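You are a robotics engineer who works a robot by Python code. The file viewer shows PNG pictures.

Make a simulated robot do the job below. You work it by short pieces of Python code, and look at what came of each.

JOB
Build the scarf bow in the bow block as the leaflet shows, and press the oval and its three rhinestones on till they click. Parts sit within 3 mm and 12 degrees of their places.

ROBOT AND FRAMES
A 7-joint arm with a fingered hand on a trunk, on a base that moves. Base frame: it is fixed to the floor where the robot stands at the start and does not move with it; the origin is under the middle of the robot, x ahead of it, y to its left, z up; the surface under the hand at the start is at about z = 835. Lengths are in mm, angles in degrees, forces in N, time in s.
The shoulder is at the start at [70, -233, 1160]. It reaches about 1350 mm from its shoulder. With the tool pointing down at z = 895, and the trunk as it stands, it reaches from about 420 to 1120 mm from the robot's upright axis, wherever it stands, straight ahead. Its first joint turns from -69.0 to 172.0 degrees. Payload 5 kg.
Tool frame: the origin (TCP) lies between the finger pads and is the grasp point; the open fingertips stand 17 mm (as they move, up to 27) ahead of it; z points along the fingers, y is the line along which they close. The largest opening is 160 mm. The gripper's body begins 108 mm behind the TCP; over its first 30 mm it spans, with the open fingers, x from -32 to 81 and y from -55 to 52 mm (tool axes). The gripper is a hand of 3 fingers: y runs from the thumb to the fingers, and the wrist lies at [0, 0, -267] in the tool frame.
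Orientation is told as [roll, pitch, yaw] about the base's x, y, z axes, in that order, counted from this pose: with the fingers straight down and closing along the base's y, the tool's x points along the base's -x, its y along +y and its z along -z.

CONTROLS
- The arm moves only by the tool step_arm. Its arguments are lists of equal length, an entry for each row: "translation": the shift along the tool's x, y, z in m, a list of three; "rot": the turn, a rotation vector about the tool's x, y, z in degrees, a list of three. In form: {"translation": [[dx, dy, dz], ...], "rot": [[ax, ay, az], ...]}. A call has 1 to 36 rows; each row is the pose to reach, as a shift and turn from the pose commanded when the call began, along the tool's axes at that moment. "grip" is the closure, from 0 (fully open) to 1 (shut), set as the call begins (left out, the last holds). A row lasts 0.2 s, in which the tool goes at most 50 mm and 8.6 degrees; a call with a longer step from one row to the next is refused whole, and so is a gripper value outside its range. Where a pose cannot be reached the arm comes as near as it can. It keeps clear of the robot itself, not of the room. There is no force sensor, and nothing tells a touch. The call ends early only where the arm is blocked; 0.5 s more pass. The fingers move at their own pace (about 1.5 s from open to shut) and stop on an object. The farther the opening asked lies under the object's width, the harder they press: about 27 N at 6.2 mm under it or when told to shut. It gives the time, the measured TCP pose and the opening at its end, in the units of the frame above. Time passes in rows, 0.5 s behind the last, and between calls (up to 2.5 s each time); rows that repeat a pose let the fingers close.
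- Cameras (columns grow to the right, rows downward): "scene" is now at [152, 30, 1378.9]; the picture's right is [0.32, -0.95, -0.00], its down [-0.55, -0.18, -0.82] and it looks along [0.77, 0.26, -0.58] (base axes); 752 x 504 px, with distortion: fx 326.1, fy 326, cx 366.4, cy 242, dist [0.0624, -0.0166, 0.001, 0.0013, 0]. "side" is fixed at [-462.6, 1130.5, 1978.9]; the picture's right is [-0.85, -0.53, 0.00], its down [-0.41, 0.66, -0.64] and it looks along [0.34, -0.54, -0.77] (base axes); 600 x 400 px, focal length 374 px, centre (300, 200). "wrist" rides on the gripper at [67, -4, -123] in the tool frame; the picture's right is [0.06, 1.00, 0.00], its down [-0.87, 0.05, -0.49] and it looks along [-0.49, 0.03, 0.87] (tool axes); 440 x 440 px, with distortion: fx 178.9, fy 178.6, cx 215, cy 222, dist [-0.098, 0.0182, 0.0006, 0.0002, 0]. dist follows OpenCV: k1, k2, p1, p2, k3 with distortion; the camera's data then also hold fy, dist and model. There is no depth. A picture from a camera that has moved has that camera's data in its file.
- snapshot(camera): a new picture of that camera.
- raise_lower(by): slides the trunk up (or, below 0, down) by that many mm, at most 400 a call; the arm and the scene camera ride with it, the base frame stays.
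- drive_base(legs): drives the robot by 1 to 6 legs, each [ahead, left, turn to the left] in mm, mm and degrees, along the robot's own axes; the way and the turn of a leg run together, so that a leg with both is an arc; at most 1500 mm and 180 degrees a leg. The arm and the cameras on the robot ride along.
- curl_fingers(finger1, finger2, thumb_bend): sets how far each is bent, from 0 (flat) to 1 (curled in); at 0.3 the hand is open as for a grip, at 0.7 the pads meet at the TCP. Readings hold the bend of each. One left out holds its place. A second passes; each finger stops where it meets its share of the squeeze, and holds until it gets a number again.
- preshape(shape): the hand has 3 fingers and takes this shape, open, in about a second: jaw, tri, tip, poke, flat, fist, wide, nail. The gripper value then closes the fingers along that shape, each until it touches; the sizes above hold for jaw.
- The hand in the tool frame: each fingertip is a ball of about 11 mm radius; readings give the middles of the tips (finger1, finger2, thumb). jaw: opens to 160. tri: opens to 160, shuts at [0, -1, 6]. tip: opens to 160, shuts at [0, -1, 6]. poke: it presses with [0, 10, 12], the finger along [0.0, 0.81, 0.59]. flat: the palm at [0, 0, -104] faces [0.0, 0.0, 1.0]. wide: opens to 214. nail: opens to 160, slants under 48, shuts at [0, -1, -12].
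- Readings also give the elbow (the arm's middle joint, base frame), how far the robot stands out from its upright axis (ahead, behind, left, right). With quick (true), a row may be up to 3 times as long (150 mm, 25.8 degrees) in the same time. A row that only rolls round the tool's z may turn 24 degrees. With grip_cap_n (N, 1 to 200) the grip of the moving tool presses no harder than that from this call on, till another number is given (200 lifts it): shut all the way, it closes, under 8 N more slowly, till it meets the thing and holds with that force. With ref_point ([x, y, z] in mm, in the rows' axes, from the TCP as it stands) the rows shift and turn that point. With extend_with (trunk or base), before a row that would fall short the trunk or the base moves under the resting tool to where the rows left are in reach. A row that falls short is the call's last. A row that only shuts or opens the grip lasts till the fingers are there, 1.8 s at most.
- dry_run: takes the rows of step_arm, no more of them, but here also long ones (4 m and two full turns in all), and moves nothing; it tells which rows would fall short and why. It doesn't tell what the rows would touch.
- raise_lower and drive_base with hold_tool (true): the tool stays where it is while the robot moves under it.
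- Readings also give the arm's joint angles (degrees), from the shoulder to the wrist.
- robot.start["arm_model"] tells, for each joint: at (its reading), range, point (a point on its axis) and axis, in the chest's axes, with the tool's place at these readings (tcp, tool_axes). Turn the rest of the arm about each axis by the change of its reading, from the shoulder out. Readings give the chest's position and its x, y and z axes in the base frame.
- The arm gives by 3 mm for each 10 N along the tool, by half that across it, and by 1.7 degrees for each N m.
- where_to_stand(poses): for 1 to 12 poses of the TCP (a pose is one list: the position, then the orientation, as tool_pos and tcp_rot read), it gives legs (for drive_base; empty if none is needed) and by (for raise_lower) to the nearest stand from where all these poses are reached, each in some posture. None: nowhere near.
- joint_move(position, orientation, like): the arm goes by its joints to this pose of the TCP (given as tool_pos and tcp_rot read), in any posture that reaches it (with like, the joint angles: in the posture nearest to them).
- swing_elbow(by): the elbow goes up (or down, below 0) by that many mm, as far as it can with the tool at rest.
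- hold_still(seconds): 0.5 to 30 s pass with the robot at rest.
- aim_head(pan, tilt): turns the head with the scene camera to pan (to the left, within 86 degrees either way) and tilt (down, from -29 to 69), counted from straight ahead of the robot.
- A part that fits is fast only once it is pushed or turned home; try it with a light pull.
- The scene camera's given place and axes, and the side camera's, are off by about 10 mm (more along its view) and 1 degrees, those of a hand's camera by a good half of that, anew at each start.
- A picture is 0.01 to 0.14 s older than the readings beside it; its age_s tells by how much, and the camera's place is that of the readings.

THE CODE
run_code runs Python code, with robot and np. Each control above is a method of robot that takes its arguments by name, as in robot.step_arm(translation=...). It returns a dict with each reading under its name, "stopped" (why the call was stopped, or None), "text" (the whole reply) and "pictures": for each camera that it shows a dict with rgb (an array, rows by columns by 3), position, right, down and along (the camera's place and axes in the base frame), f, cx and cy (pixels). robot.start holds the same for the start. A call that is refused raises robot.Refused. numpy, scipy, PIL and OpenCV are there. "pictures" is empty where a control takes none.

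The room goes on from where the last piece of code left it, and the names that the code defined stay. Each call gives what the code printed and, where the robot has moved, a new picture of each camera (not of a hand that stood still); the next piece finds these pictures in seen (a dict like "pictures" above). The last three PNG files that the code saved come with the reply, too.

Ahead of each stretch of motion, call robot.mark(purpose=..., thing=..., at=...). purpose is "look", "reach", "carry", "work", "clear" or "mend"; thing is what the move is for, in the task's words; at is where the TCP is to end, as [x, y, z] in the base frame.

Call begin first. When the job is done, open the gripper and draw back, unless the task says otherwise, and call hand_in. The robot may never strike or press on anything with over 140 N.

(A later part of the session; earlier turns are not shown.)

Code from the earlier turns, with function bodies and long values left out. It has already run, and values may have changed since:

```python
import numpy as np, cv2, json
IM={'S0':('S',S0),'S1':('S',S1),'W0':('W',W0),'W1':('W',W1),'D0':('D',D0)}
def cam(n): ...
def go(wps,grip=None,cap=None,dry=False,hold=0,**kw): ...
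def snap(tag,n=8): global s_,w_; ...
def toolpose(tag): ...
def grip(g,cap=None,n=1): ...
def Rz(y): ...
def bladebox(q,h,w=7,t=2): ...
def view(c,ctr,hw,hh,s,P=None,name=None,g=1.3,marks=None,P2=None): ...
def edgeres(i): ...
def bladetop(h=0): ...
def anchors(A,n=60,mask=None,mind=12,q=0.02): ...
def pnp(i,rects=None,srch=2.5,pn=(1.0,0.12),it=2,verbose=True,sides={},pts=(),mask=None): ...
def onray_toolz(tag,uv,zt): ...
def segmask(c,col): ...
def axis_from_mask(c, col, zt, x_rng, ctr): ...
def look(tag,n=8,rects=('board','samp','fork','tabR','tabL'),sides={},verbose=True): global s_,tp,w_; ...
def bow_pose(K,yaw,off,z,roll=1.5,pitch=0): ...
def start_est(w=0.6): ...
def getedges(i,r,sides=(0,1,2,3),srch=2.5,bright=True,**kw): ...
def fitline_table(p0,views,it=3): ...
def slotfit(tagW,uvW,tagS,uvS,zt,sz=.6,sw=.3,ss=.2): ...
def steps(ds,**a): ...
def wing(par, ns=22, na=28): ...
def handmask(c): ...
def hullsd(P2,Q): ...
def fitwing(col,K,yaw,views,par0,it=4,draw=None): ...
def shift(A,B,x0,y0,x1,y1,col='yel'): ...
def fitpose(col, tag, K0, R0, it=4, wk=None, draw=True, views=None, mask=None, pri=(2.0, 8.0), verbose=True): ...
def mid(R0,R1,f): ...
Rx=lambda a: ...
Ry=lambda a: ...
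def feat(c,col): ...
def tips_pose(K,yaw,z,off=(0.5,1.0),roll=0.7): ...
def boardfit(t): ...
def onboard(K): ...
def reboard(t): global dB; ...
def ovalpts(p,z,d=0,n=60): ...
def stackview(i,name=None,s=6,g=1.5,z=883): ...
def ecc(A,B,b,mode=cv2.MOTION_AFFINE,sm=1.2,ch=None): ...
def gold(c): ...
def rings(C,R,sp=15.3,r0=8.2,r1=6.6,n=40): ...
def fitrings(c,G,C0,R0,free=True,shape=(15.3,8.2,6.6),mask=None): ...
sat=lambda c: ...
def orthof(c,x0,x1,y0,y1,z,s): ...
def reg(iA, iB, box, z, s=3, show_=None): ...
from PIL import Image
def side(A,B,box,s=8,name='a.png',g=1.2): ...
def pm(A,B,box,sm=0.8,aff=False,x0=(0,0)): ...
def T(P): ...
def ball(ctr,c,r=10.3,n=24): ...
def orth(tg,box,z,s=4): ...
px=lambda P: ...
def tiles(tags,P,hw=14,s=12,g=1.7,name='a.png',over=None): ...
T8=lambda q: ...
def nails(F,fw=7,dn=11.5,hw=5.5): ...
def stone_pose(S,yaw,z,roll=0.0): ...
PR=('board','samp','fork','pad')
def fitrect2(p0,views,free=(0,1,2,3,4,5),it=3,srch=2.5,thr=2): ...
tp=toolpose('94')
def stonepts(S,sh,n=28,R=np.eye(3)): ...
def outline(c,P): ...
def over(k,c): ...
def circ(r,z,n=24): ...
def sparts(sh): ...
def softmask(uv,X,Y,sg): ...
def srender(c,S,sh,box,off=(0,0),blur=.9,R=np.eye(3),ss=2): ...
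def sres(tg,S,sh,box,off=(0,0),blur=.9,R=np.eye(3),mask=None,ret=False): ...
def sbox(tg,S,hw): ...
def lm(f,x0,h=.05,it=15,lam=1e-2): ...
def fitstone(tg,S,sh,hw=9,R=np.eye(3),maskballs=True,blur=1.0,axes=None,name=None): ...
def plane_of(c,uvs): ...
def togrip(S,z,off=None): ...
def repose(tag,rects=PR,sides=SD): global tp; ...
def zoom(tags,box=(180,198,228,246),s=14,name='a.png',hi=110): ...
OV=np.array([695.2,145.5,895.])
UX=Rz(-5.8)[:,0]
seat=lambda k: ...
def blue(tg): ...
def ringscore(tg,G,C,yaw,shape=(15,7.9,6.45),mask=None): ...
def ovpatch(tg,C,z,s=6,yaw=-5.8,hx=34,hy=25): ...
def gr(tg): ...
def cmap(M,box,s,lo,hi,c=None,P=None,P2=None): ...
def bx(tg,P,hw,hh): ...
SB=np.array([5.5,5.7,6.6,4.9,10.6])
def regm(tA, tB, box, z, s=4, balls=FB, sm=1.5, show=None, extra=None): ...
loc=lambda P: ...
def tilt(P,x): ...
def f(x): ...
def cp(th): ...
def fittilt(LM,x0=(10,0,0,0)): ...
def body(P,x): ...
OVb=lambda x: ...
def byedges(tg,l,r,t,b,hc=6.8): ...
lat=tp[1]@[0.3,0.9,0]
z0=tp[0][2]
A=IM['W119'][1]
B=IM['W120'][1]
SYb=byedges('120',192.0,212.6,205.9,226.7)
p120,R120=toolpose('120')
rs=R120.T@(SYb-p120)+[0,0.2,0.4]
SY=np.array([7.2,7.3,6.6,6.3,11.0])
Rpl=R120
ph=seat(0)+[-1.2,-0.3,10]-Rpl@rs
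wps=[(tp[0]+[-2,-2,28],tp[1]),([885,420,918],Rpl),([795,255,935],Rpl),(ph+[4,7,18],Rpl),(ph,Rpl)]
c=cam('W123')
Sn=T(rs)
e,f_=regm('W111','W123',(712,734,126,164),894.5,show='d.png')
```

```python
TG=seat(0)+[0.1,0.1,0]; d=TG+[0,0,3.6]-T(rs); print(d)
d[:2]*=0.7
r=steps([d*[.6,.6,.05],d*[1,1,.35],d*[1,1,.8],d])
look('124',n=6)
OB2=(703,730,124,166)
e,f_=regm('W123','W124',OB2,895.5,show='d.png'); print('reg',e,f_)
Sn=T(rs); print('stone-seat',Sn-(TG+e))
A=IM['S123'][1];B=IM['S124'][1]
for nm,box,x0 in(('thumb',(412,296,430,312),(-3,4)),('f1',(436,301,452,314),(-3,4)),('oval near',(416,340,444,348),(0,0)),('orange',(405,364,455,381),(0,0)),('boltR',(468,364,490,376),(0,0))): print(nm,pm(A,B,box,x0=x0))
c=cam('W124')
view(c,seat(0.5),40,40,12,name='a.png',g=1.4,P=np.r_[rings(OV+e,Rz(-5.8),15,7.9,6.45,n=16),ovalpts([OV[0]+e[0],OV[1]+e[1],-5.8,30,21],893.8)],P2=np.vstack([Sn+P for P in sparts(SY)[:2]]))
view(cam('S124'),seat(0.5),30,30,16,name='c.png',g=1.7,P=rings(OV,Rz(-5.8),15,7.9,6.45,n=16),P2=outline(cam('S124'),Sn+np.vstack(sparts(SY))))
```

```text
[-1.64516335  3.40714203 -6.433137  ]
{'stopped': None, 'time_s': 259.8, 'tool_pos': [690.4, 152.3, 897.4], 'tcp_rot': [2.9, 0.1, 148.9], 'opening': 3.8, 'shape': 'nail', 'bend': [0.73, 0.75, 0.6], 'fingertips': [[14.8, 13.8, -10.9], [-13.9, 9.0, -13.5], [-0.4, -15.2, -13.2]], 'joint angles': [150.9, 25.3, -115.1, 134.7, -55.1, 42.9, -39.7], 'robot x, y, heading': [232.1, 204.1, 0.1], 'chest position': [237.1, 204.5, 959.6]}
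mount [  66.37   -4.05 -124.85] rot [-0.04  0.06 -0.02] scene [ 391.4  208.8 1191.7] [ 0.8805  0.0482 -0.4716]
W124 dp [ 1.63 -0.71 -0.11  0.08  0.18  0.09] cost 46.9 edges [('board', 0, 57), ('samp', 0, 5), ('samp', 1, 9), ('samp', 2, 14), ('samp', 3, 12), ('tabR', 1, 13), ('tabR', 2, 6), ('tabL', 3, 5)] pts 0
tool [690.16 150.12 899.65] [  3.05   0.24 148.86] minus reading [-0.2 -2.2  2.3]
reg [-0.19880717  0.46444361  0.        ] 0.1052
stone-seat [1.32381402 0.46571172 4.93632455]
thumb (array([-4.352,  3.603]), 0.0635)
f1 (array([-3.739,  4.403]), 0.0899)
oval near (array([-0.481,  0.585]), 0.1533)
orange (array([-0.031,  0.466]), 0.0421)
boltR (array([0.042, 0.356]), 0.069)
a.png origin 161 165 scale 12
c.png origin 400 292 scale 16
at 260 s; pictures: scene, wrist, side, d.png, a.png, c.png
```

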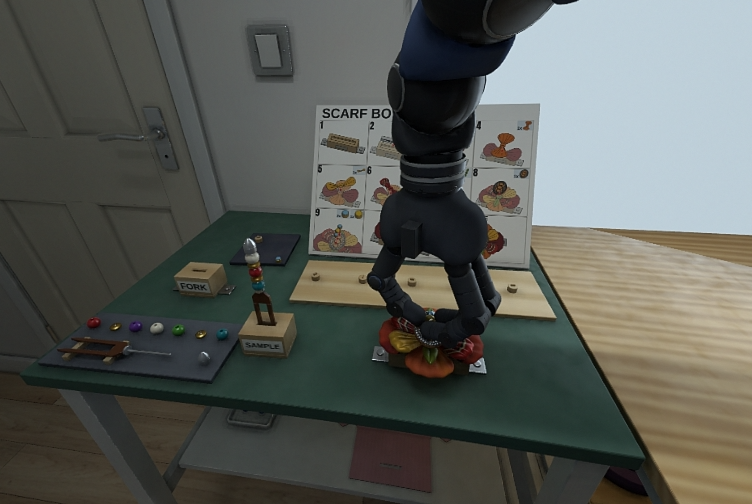

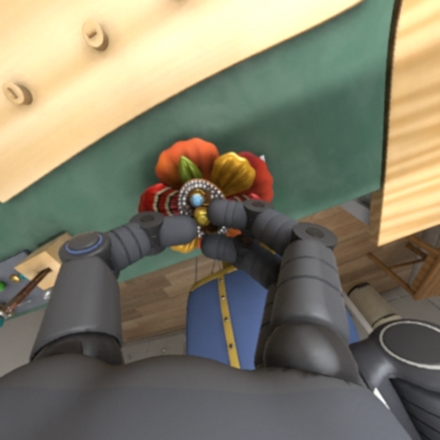

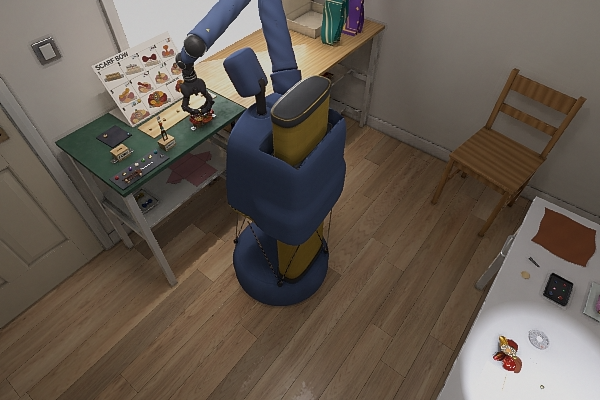

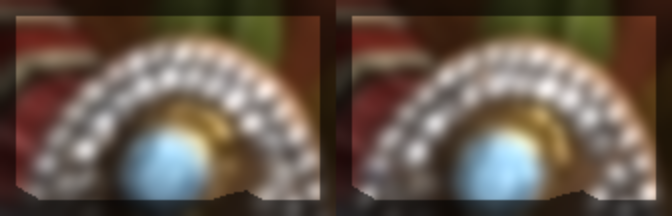

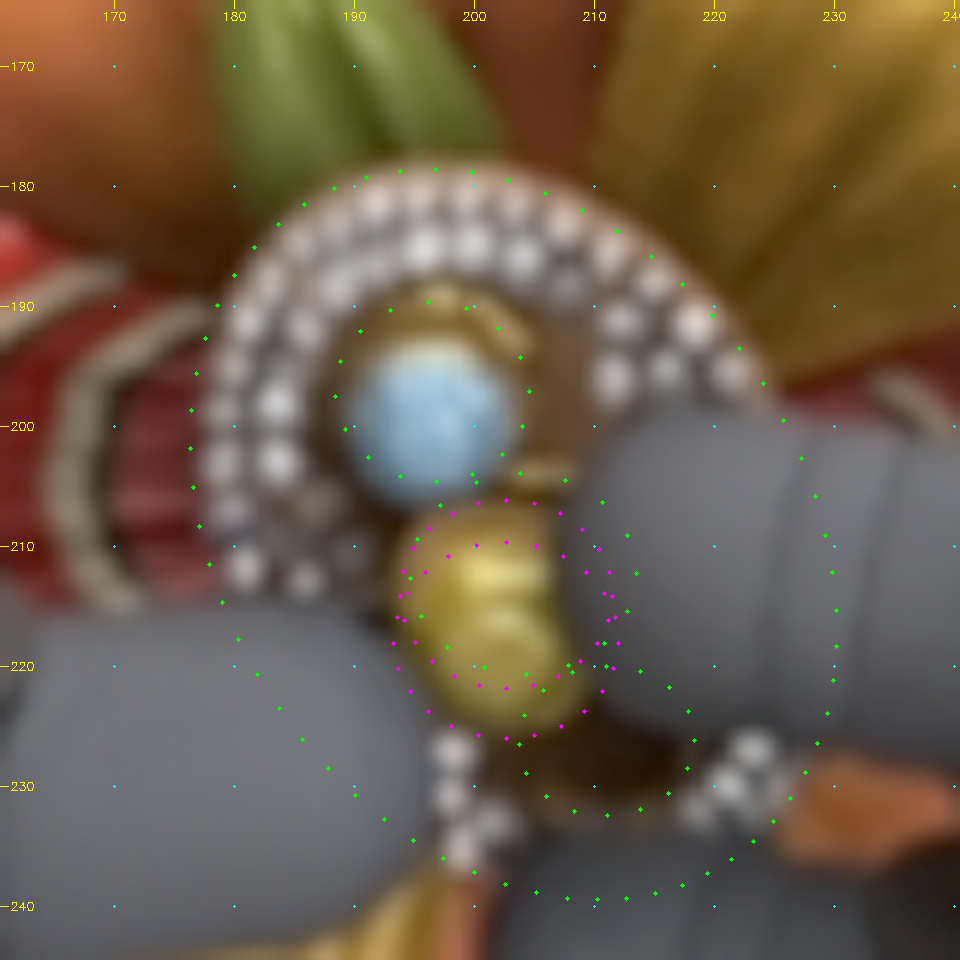

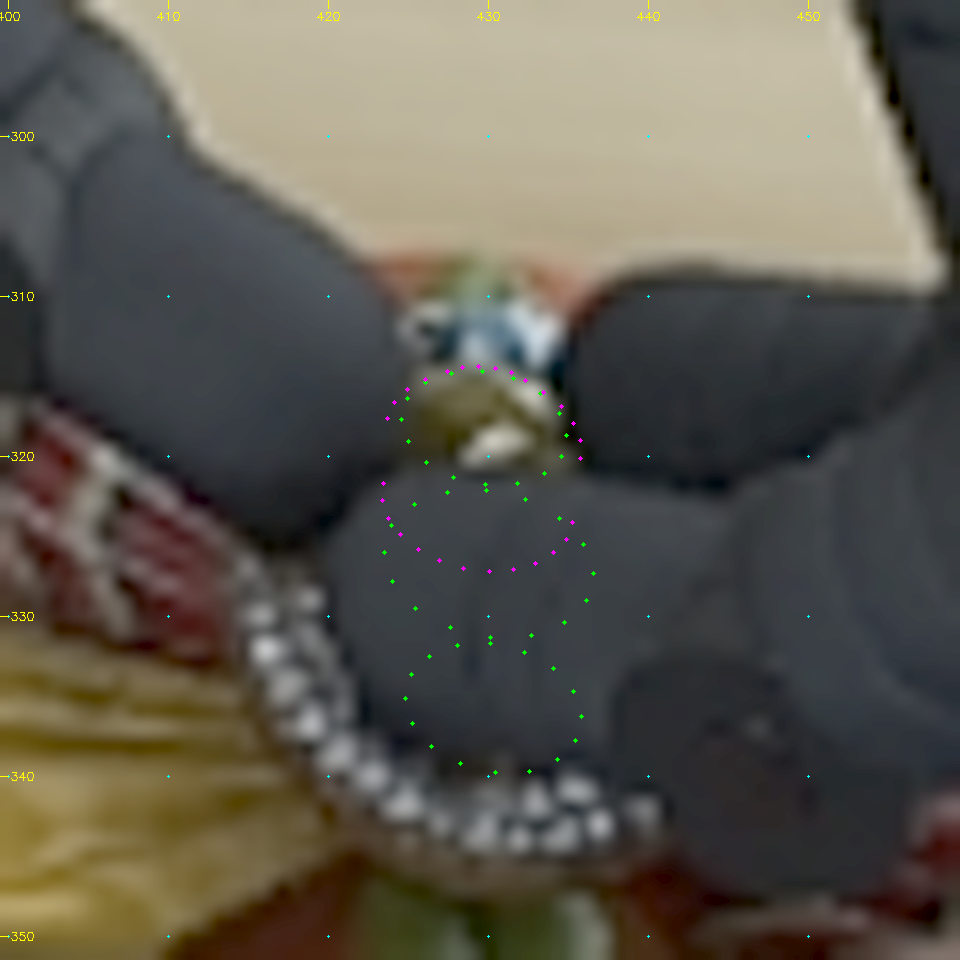

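```python
def check(tag,ref,box,z=895.5,sh=None,prev=None):
    look(tag,n=6)
    e,f_=regm(ref,'W'+tag,box,z); Sn=T(rs); print('reg',np.round(e,2),f_,'stone-seat',np.round(Sn-(TG+e),2))
    if prev:
        A=IM['S'+prev][1];B=IM['S'+tag][1]
        for nm,bb,x0 in(('thumb',(404,300,424,316),(0,1)),('orange',(405,364,455,381),(0,0)),('boltR',(468,364,490,376),(0,0))): print(nm,pm(A,B,bb,x0=x0))
    c=cam('W'+tag)
    view(c,Sn+[4,0,0],36,36,13,name='a.png',g=1.4,P=np.r_[rings(OV+e,Rz(-5.8),15,7.9,6.45,n=16),ovalpts([OV[0]+e[0],OV[1]+e[1],-5.8,30,21],893.8)],P2=np.vstack([Sn+P for P in sparts(sh)[:2]]))
    view(cam('S'+tag),seat(0),30,30,14,name='c.png',g=1.7,P=rings(OV,Rz(-5.8),15,7.9,6.45,n=16),P2=outline(cam('S'+tag),Sn+np.vstack(sparts(sh))))
    return e
r=steps([[-1.0,-0.5,-0.9],[-1.15,-0.55,-2.5]])
e=check('125','W123',OB2,sh=SY,prev='124')
```

```text
{'stopped': None, 'time_s': 261.1, 'tool_pos': [689.0, 151.3, 896.2], 'tcp_rot': [2.9, 0.1, 148.9], 'opening': 3.8, 'shape': 'nail', 'bend': [0.73, 0.75, 0.6], 'fingertips': [[14.8, 13.8, -10.9], [-13.9, 9.0, -13.5], [-0.4, -15.2, -13.2]], 'joint angles': [150.8, 25.2, -115.0, 134.9, -55.1, 42.8, -39.4], 'robot x, y, heading': [232.1, 204.1, 0.1], 'chest position': [237.2, 204.5, 959.5]}
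mount [  66.3    -5.01 -123.6 ] rot [-0.14  0.07  0.04] scene [ 391.4  208.8 1191.6] [ 0.8804  0.0482 -0.4717]
W125 dp [ 1.98 -0.01 -0.15  0.04  0.1   0.16] cost 16.5 edges [('board', 0, 56), ('samp', 0, 5), ('samp', 1, 10), ('samp', 2, 14), ('samp', 3, 15), ('tabR', 1, 12), ('tabR', 2, 5)] pts 0
tool [688.69 150.02 897.48] [  2.97   0.29 148.82] minus reading [-0.3 -1.3  1.3]
reg [-0.32  0.04  0.  ] 0.1112 stone-seat [-0.03  0.79  2.76]
thumb (array([-0.423,  1.543]), 0.0515)
orange (array([-0.018, -0.038]), 0.0371)
boltR (array([ 0.012, -0.12 ]), 0.0536)
a.png origin 164 174 scale 13
c.png origin 400 297 scale 14
at 261 s; pictures: scene, wrist, side, a.png, c.png
```

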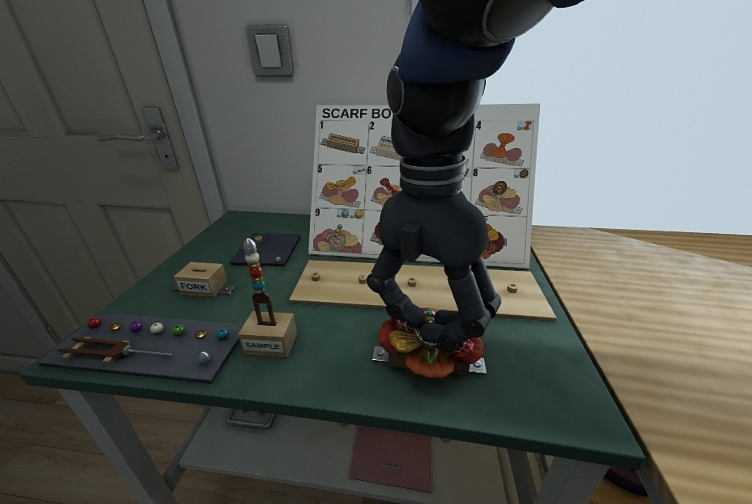

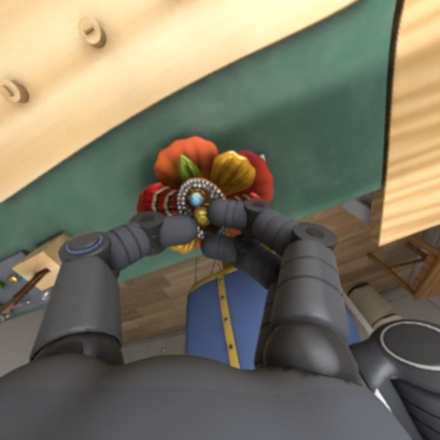

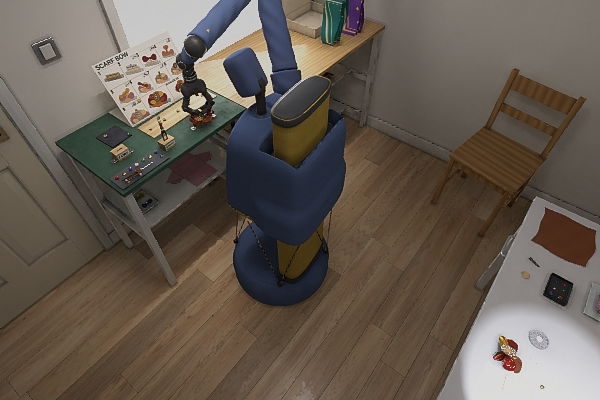

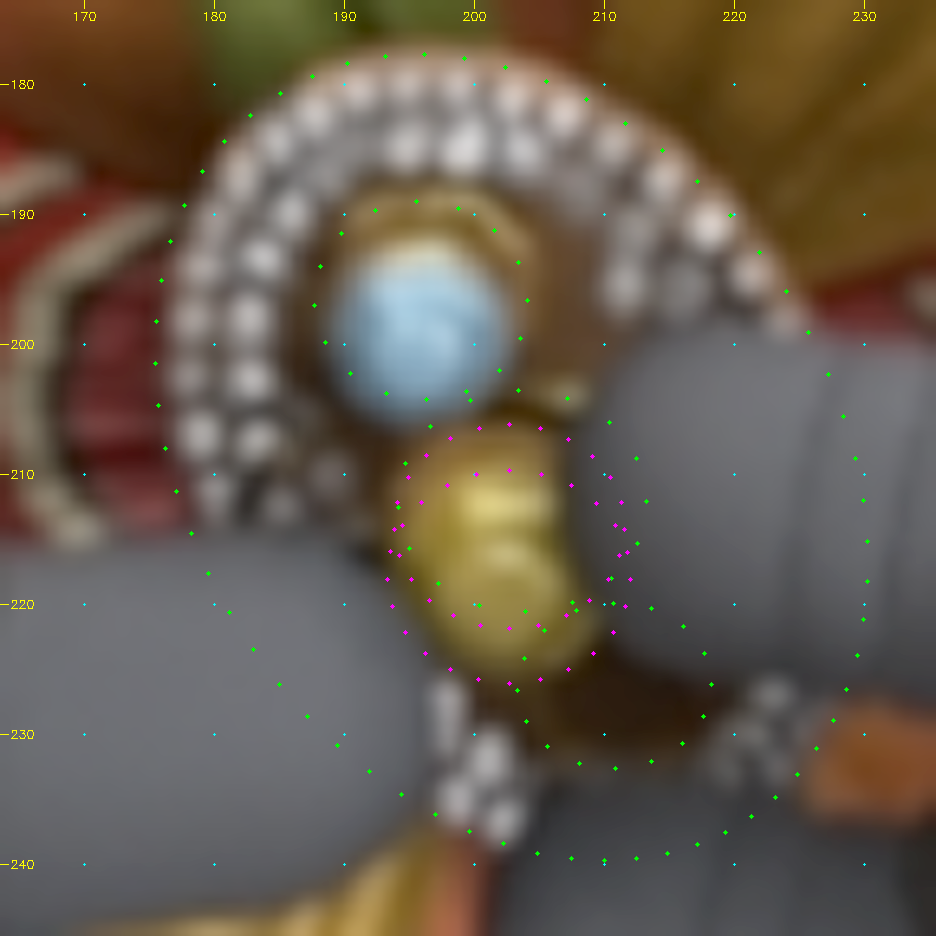

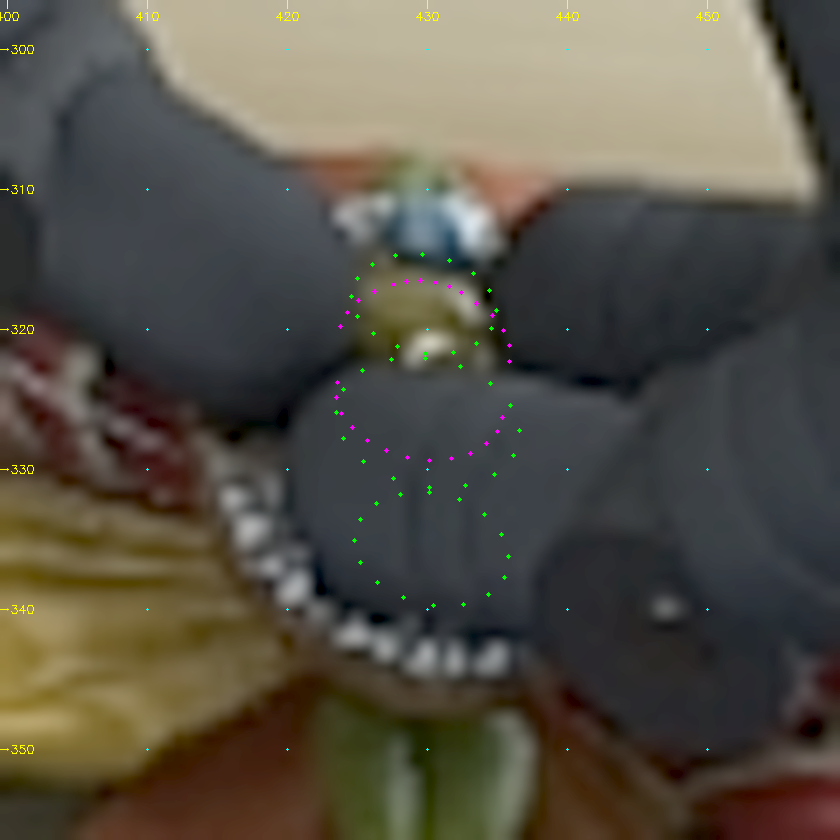

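```python
r=steps([[-0.05,-0.75,-0.6],[-0.05,-0.8,-1.7]])
e=check('126','W123',OB2,sh=SY,prev='125')
```

```text
{'stopped': None, 'time_s': 261.7, 'tool_pos': [689.7, 151.3, 893.6], 'tcp_rot': [2.9, 0.1, 149.0], 'opening': 3.8, 'shape': 'nail', 'bend': [0.73, 0.75, 0.6], 'fingertips': [[14.8, 13.8, -10.9], [-13.9, 9.0, -13.5], [-0.4, -15.2, -13.2]], 'joint angles': [150.6, 25.3, -115.1, 135.1, -55.1, 42.5, -39.4], 'robot x, y, heading': [232.1, 204.1, 0.1], 'chest position': [237.2, 204.5, 959.5]}
mount [  66.44   -3.37 -122.71] rot [0.02 0.1  0.01] scene [ 391.5  208.7 1191.6] [ 0.8804  0.0482 -0.4717]
W126 dp [ 2.23 -0.45 -0.77  0.03 -0.06  0.04] cost 63.7 edges [('board', 0, 55), ('samp', 0, 6), ('samp', 1, 10), ('samp', 2, 14), ('samp', 3, 16), ('tabR', 0, 4), ('tabR', 1, 16), ('tabR', 2, 6), ('tabL', 2, 4)] pts 0
tool [689.03 148.58 894.59] [2.780e+00 1.000e-01 1.489e+02] minus reading [-0.7 -2.7  1. ]
reg [ 0.79 -0.1   0.  ] 0.1115 stone-seat [-0.79 -0.51 -0.14]
thumb (array([0.557, 1.12 ]), 0.0463)
orange (array([-0.543, -0.603]), 0.0423)
boltR (array([ 0.006, -0.017]), 0.0509)
a.png origin 164 174 scale 13
c.png origin 400 297 scale 14
at 262 s; pictures: scene, wrist, side, a.png, c.png
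```

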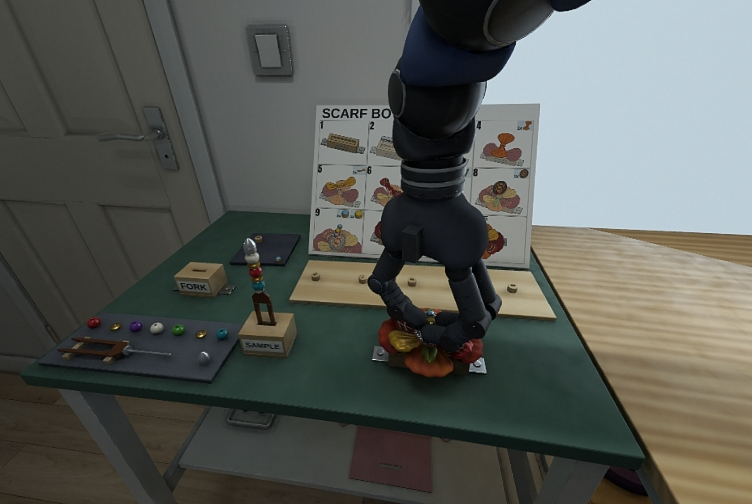

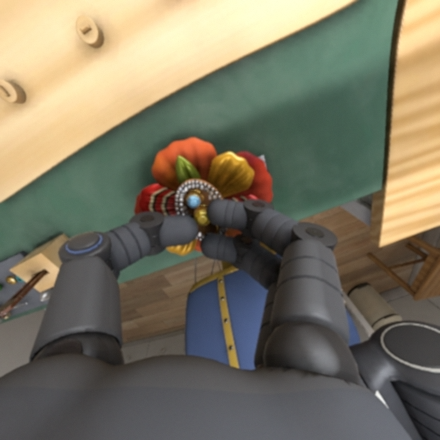

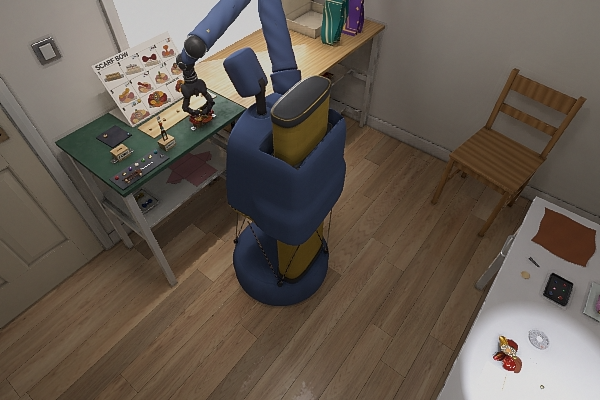

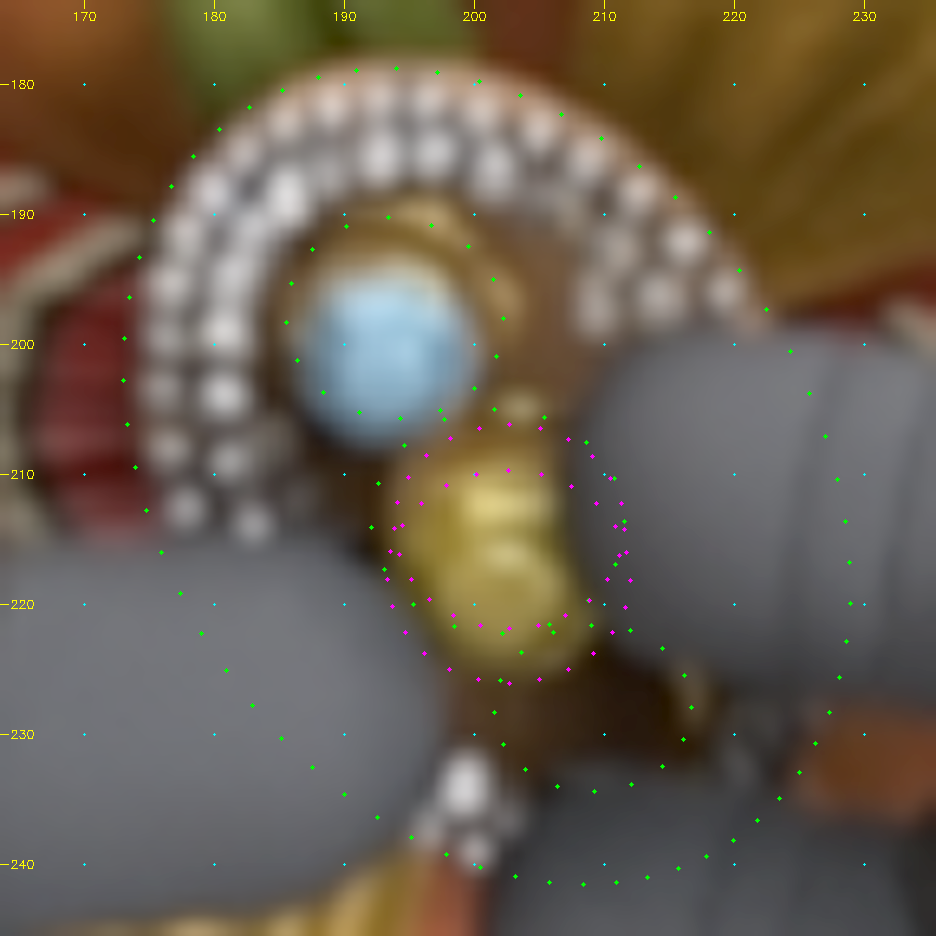

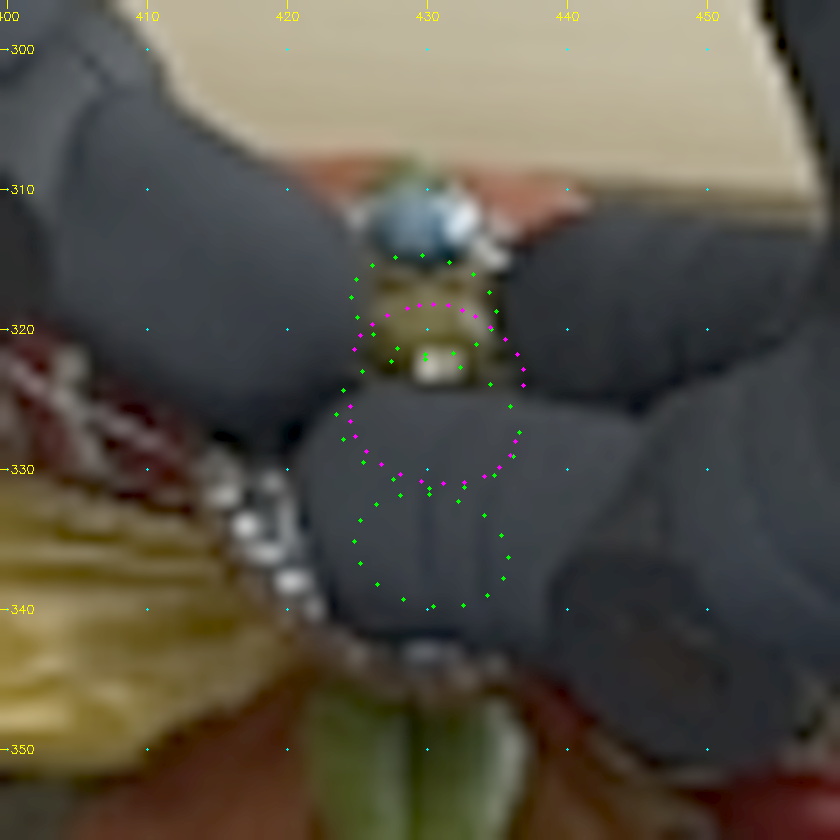

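```python
robot.mark(purpose='clear',thing='yellow rhinestone',at=[690,152,915])
r=steps([[0,0.35,0.3]],grip=0.92)
look('127',n=6)
e,f_=regm('W123','W127',OB2,895.5); print('reg',e,f_)
c=cam('W127'); Sx=TG+e-[0,0,1.0]
view(c,Sx+[4,0,3],32,32,15,name='a.png',g=1.4,P=rings(OV+e,Rz(-5.8),15,7.9,6.45,n=16),P2=np.r_[outline(c,Sx+np.vstack(sparts(SY))),outline(c,Sx+15*UX+sparts(SB)[2])])
zoom(['S126','S127'],box=(410,298,454,348),s=14,hi=150,name='c.png')
zoom(['W126','W127'],box=(178,186,228,240),s=13,hi=220,name='b.png')
```

```text
{'stopped': None, 'time_s': 262.7, 'tool_pos': [689.6, 151.3, 893.6], 'tcp_rot': [2.9, 0.1, 149.0], 'opening': 11.7, 'shape': 'nail', 'bend': [0.72, 0.72, 0.58], 'fingertips': [[14.8, 17.6, -10.5], [-15.1, 16.2, -11.7], [0.0, -18.7, -13.5]], 'joint angles': [150.6, 25.3, -115.1, 135.1, -55.1, 42.5, -39.4], 'robot x, y, heading': [232.1, 204.1, 0.1], 'chest position': [237.2, 204.5, 959.5]}
mount [  66.39   -3.45 -122.82] rot [-0.01  0.1   0.01] scene [ 391.4  208.7 1191.6] [ 0.8804  0.0482 -0.4717]
W127 dp [ 1.95  0.2  -1.21  0.06  0.07  0.17] cost 26.4 edges [('board', 0, 55), ('samp', 0, 4), ('samp', 1, 8), ('samp', 2, 14), ('samp', 3, 15), ('tabR', 1, 16), ('tabR', 2, 7), ('tabL', 3, 5)] pts 0
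tool [688.74 148.78 895.33] [  2.95   0.17 148.85] minus reading [-0.9 -2.5  1.7]
reg [-0.16908084  0.38070659  0.        ] 0.1284
a.png origin 167 179 scale 15
at 263 s; pictures: scene, wrist, side, a.png, c.png, b.png
```

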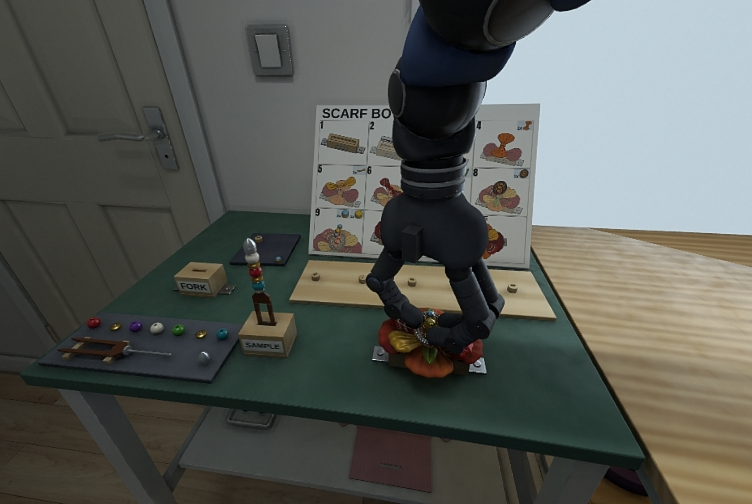

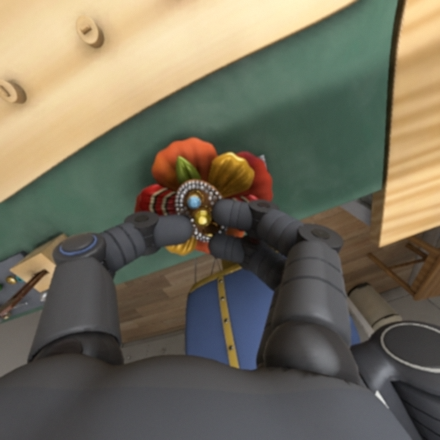

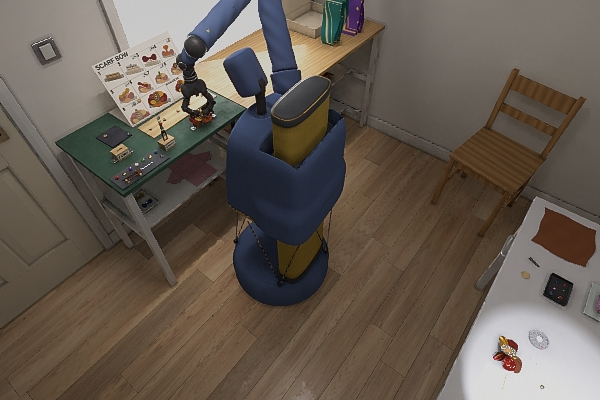

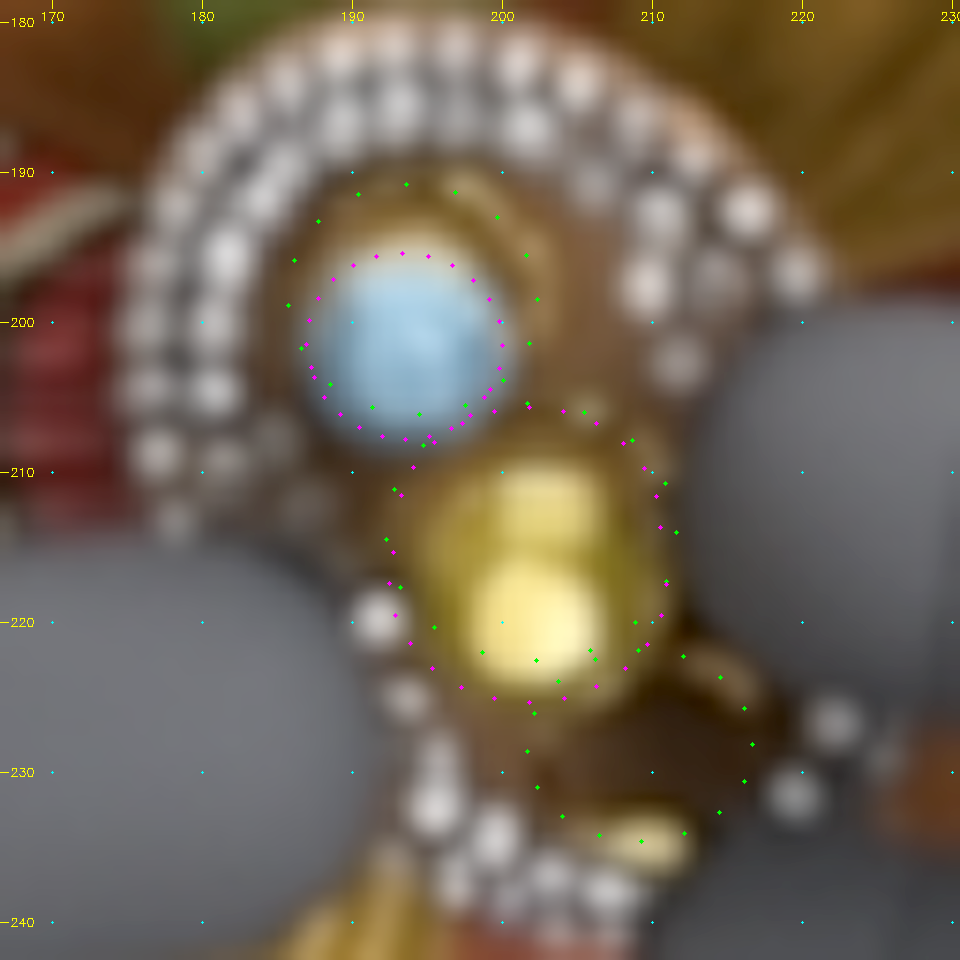

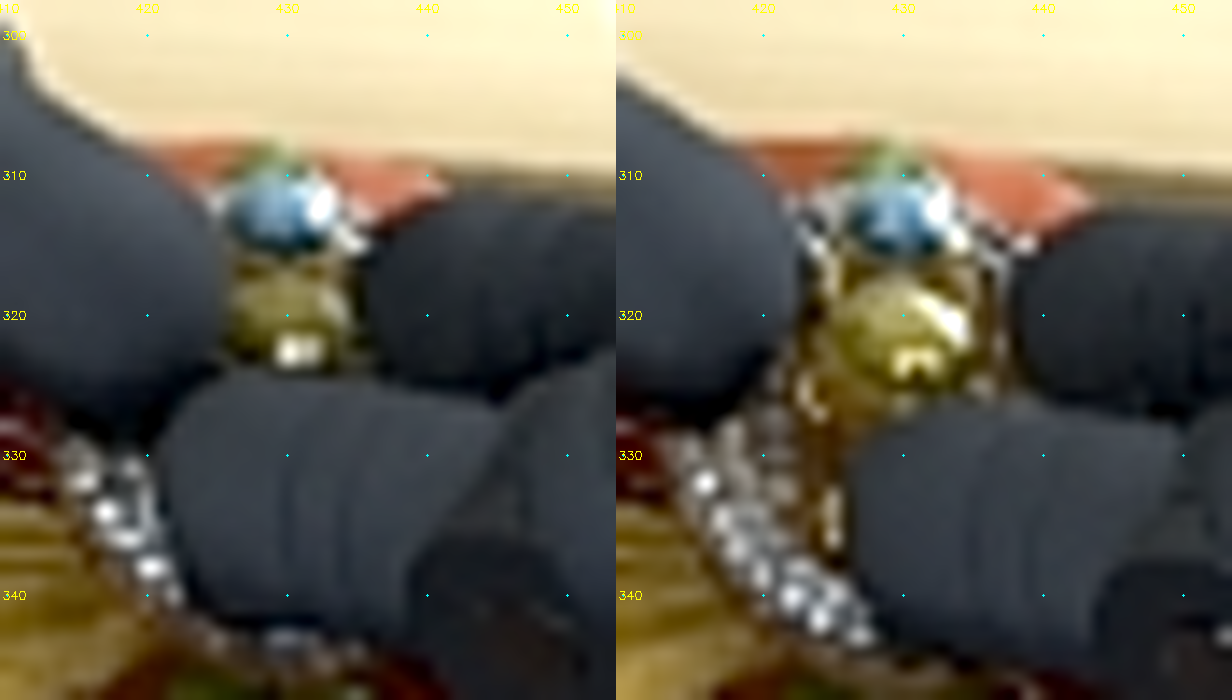

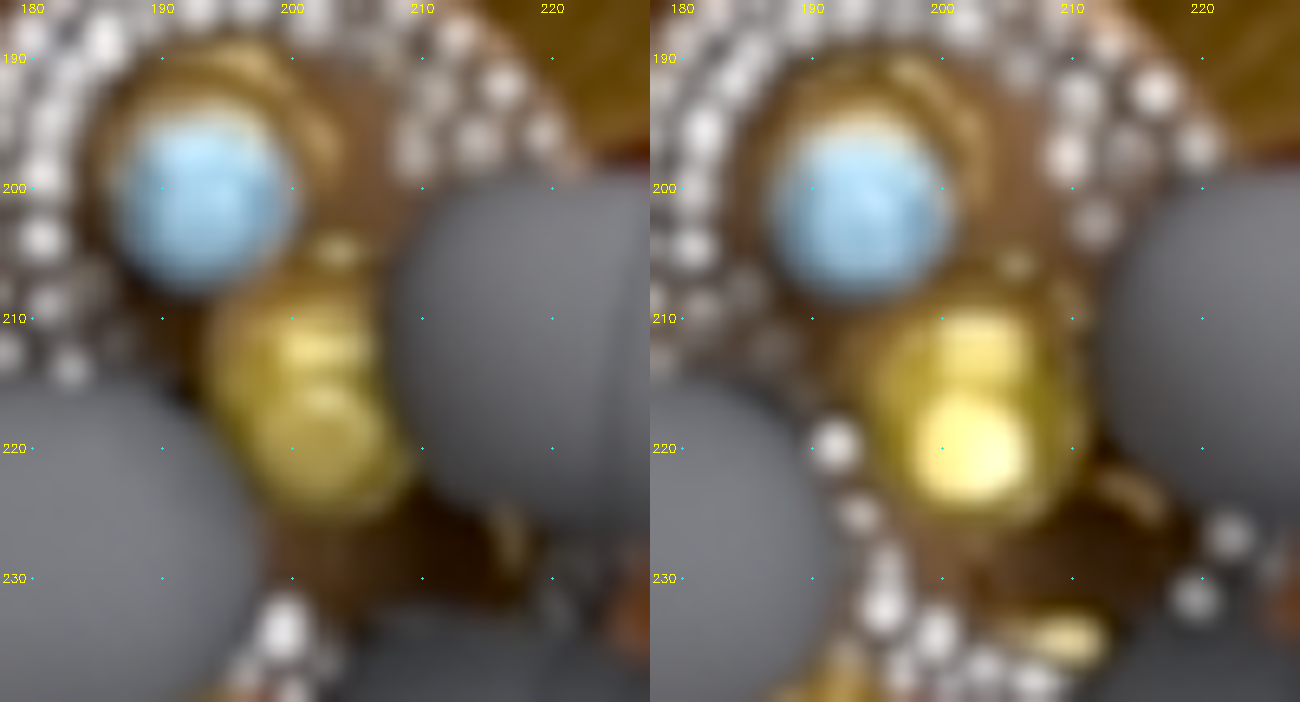

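```python
for k in ['scene','wrist','side']:
    Image.fromarray(seen[k]['rgb']).resize((seen[k]['rgb'].shape[1]*2,seen[k]['rgb'].shape[0]*2),Image.BICUBIC).save({'scene':'a.png','wrist':'b.png','side':'c.png'}[k]) if k in seen else print('no',k)
print([k for k in IM][-40:])
```

```text
['S108', 'W108', 'S109', 'W109', 'S110', 'W110', 'S111', 'W111', 'S112', 'W112', 'S113', 'W113', 'S114', 'W114', 'S115', 'W115', 'S116', 'W116', 'S117', 'W117', 'S118', 'W118', 'S119', 'W119', 'S120', 'W120', 'S121', 'W121', 'S122', 'W122', 'S123', 'W123', 'S124', 'W124', 'S125', 'W125', 'S126', 'W126', 'S127', 'W127']
at 263 s; pictures: a.png, b.png, c.png
```

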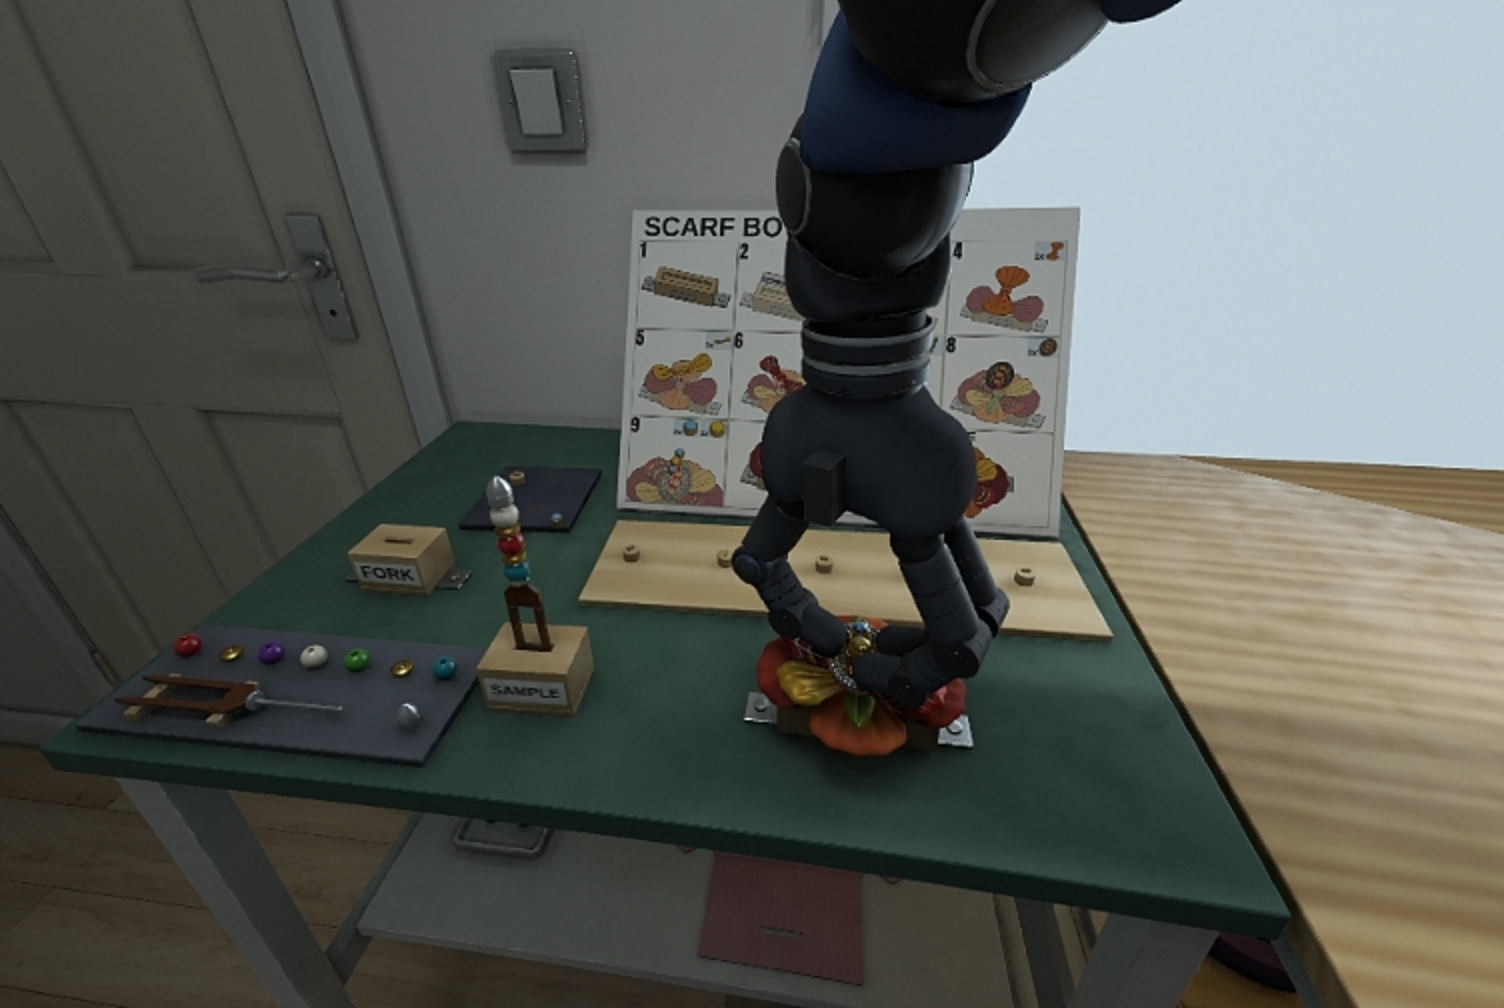

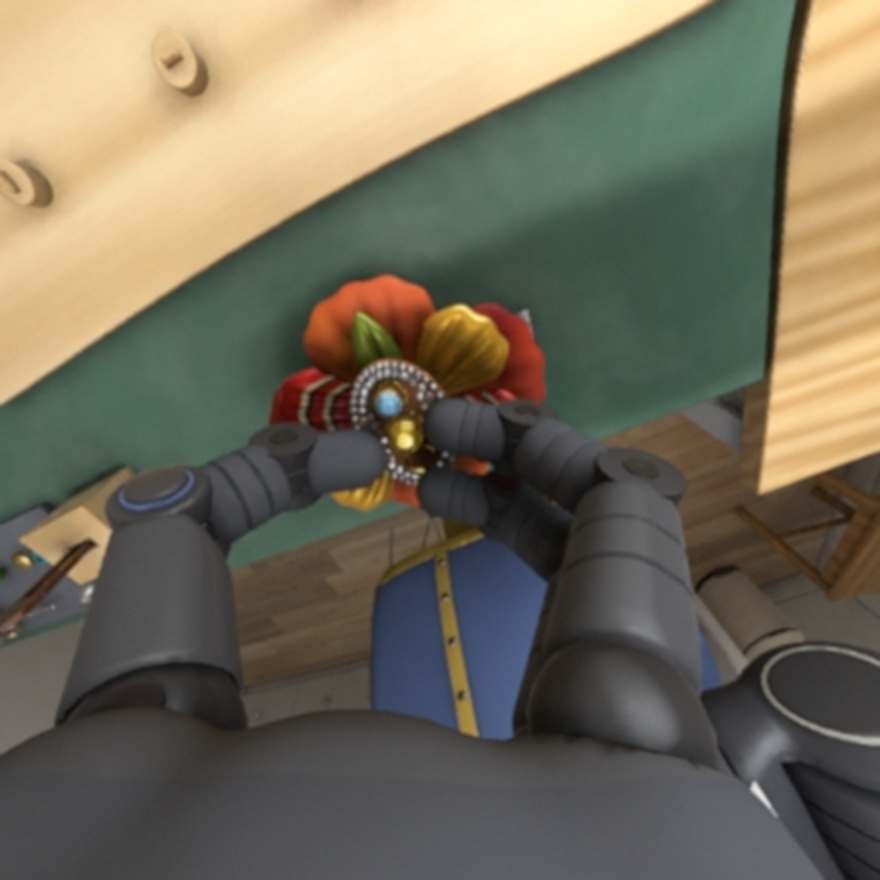

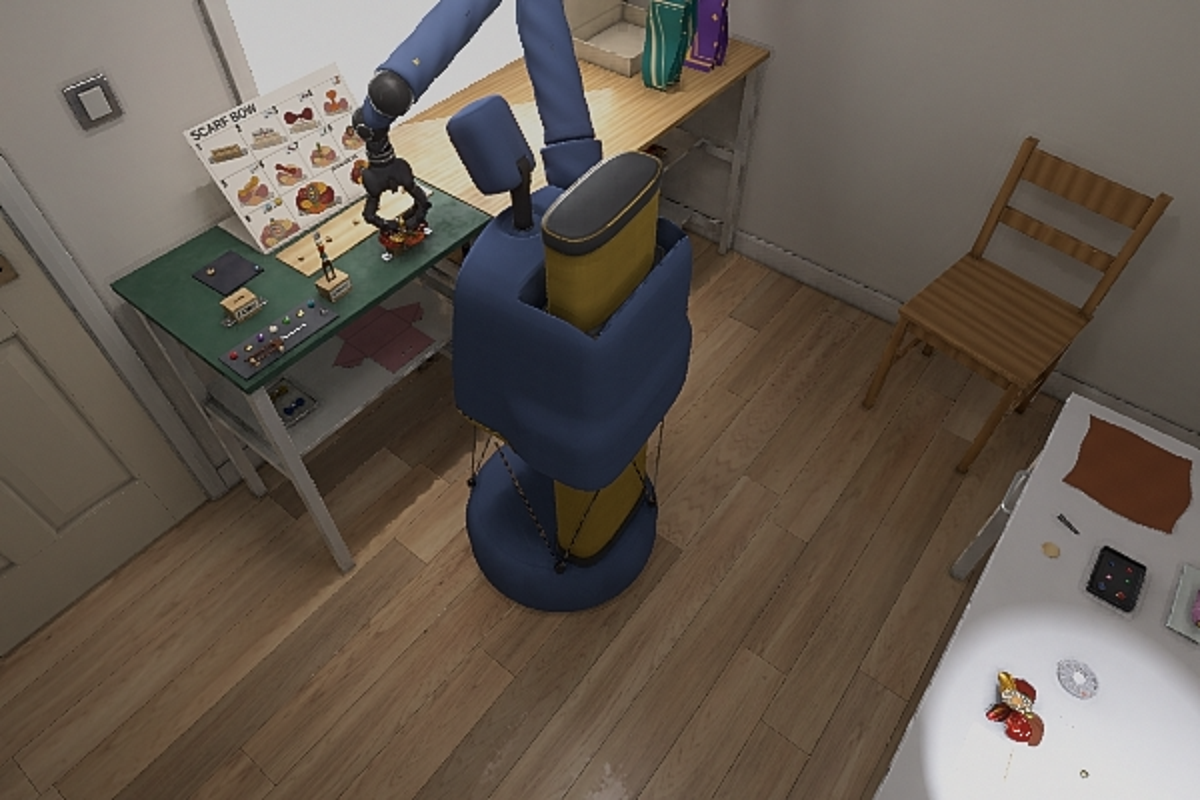

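```python
robot.mark(purpose='clear',thing='yellow rhinestone',at=[689.6,151.3,918.0])
r=steps([[0,0,2],[0,0,6],[0,0,13],[0,0,20],[0,0,24]])
look('128',n=6)
view(cam('W128'),seat(0)+[0,0,4],30,30,14,name='a.png',g=1.4,P=rings(OV,Rz(-5.8),15,7.9,6.45,n=16))
view(cam('S128'),seat(0),30,30,14,name='c.png',g=1.7,P=rings(OV,Rz(-5.8),15,7.9,6.45,n=16))
```

```text
{'stopped': None, 'time_s': 264.0, 'tool_pos': [689.1, 149.7, 918.8], 'tcp_rot': [2.9, 0.1, 149.0], 'opening': 12.3, 'shape': 'nail', 'bend': [0.72, 0.72, 0.58], 'fingertips': [[15.4, 17.3, -11.7], [-14.9, 15.6, -11.3], [-0.2, -17.6, -13.3]], 'joint angles': [152.3, 26.0, -114.2, 133.8, -56.4, 45.5, -40.7], 'robot x, y, heading': [232.1, 204.1, 0.1], 'chest position': [237.0, 204.5, 959.5]}
mount [  66.06   -3.58 -123.42] rot [-0.13  0.22 -0.1 ] scene [ 391.2  208.7 1191.6] [ 0.8805  0.0483 -0.4715]
W128 dp [ 1.57  1.   -0.46  0.07  0.03 -0.03] cost 11.6 edges [('board', 0, 60), ('board', 3, 9), ('samp', 2, 13), ('samp', 3, 14), ('tabR', 1, 16), ('tabR', 2, 5)] pts 0
tool [687.69 148.51 920.67] [  2.76   0.3  148.85] minus reading [-1.4 -1.2  1.9]
a.png origin 172 172 scale 14
c.png origin 400 297 scale 14
at 264 s; pictures: scene, wrist, side, a.png, c.png
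```

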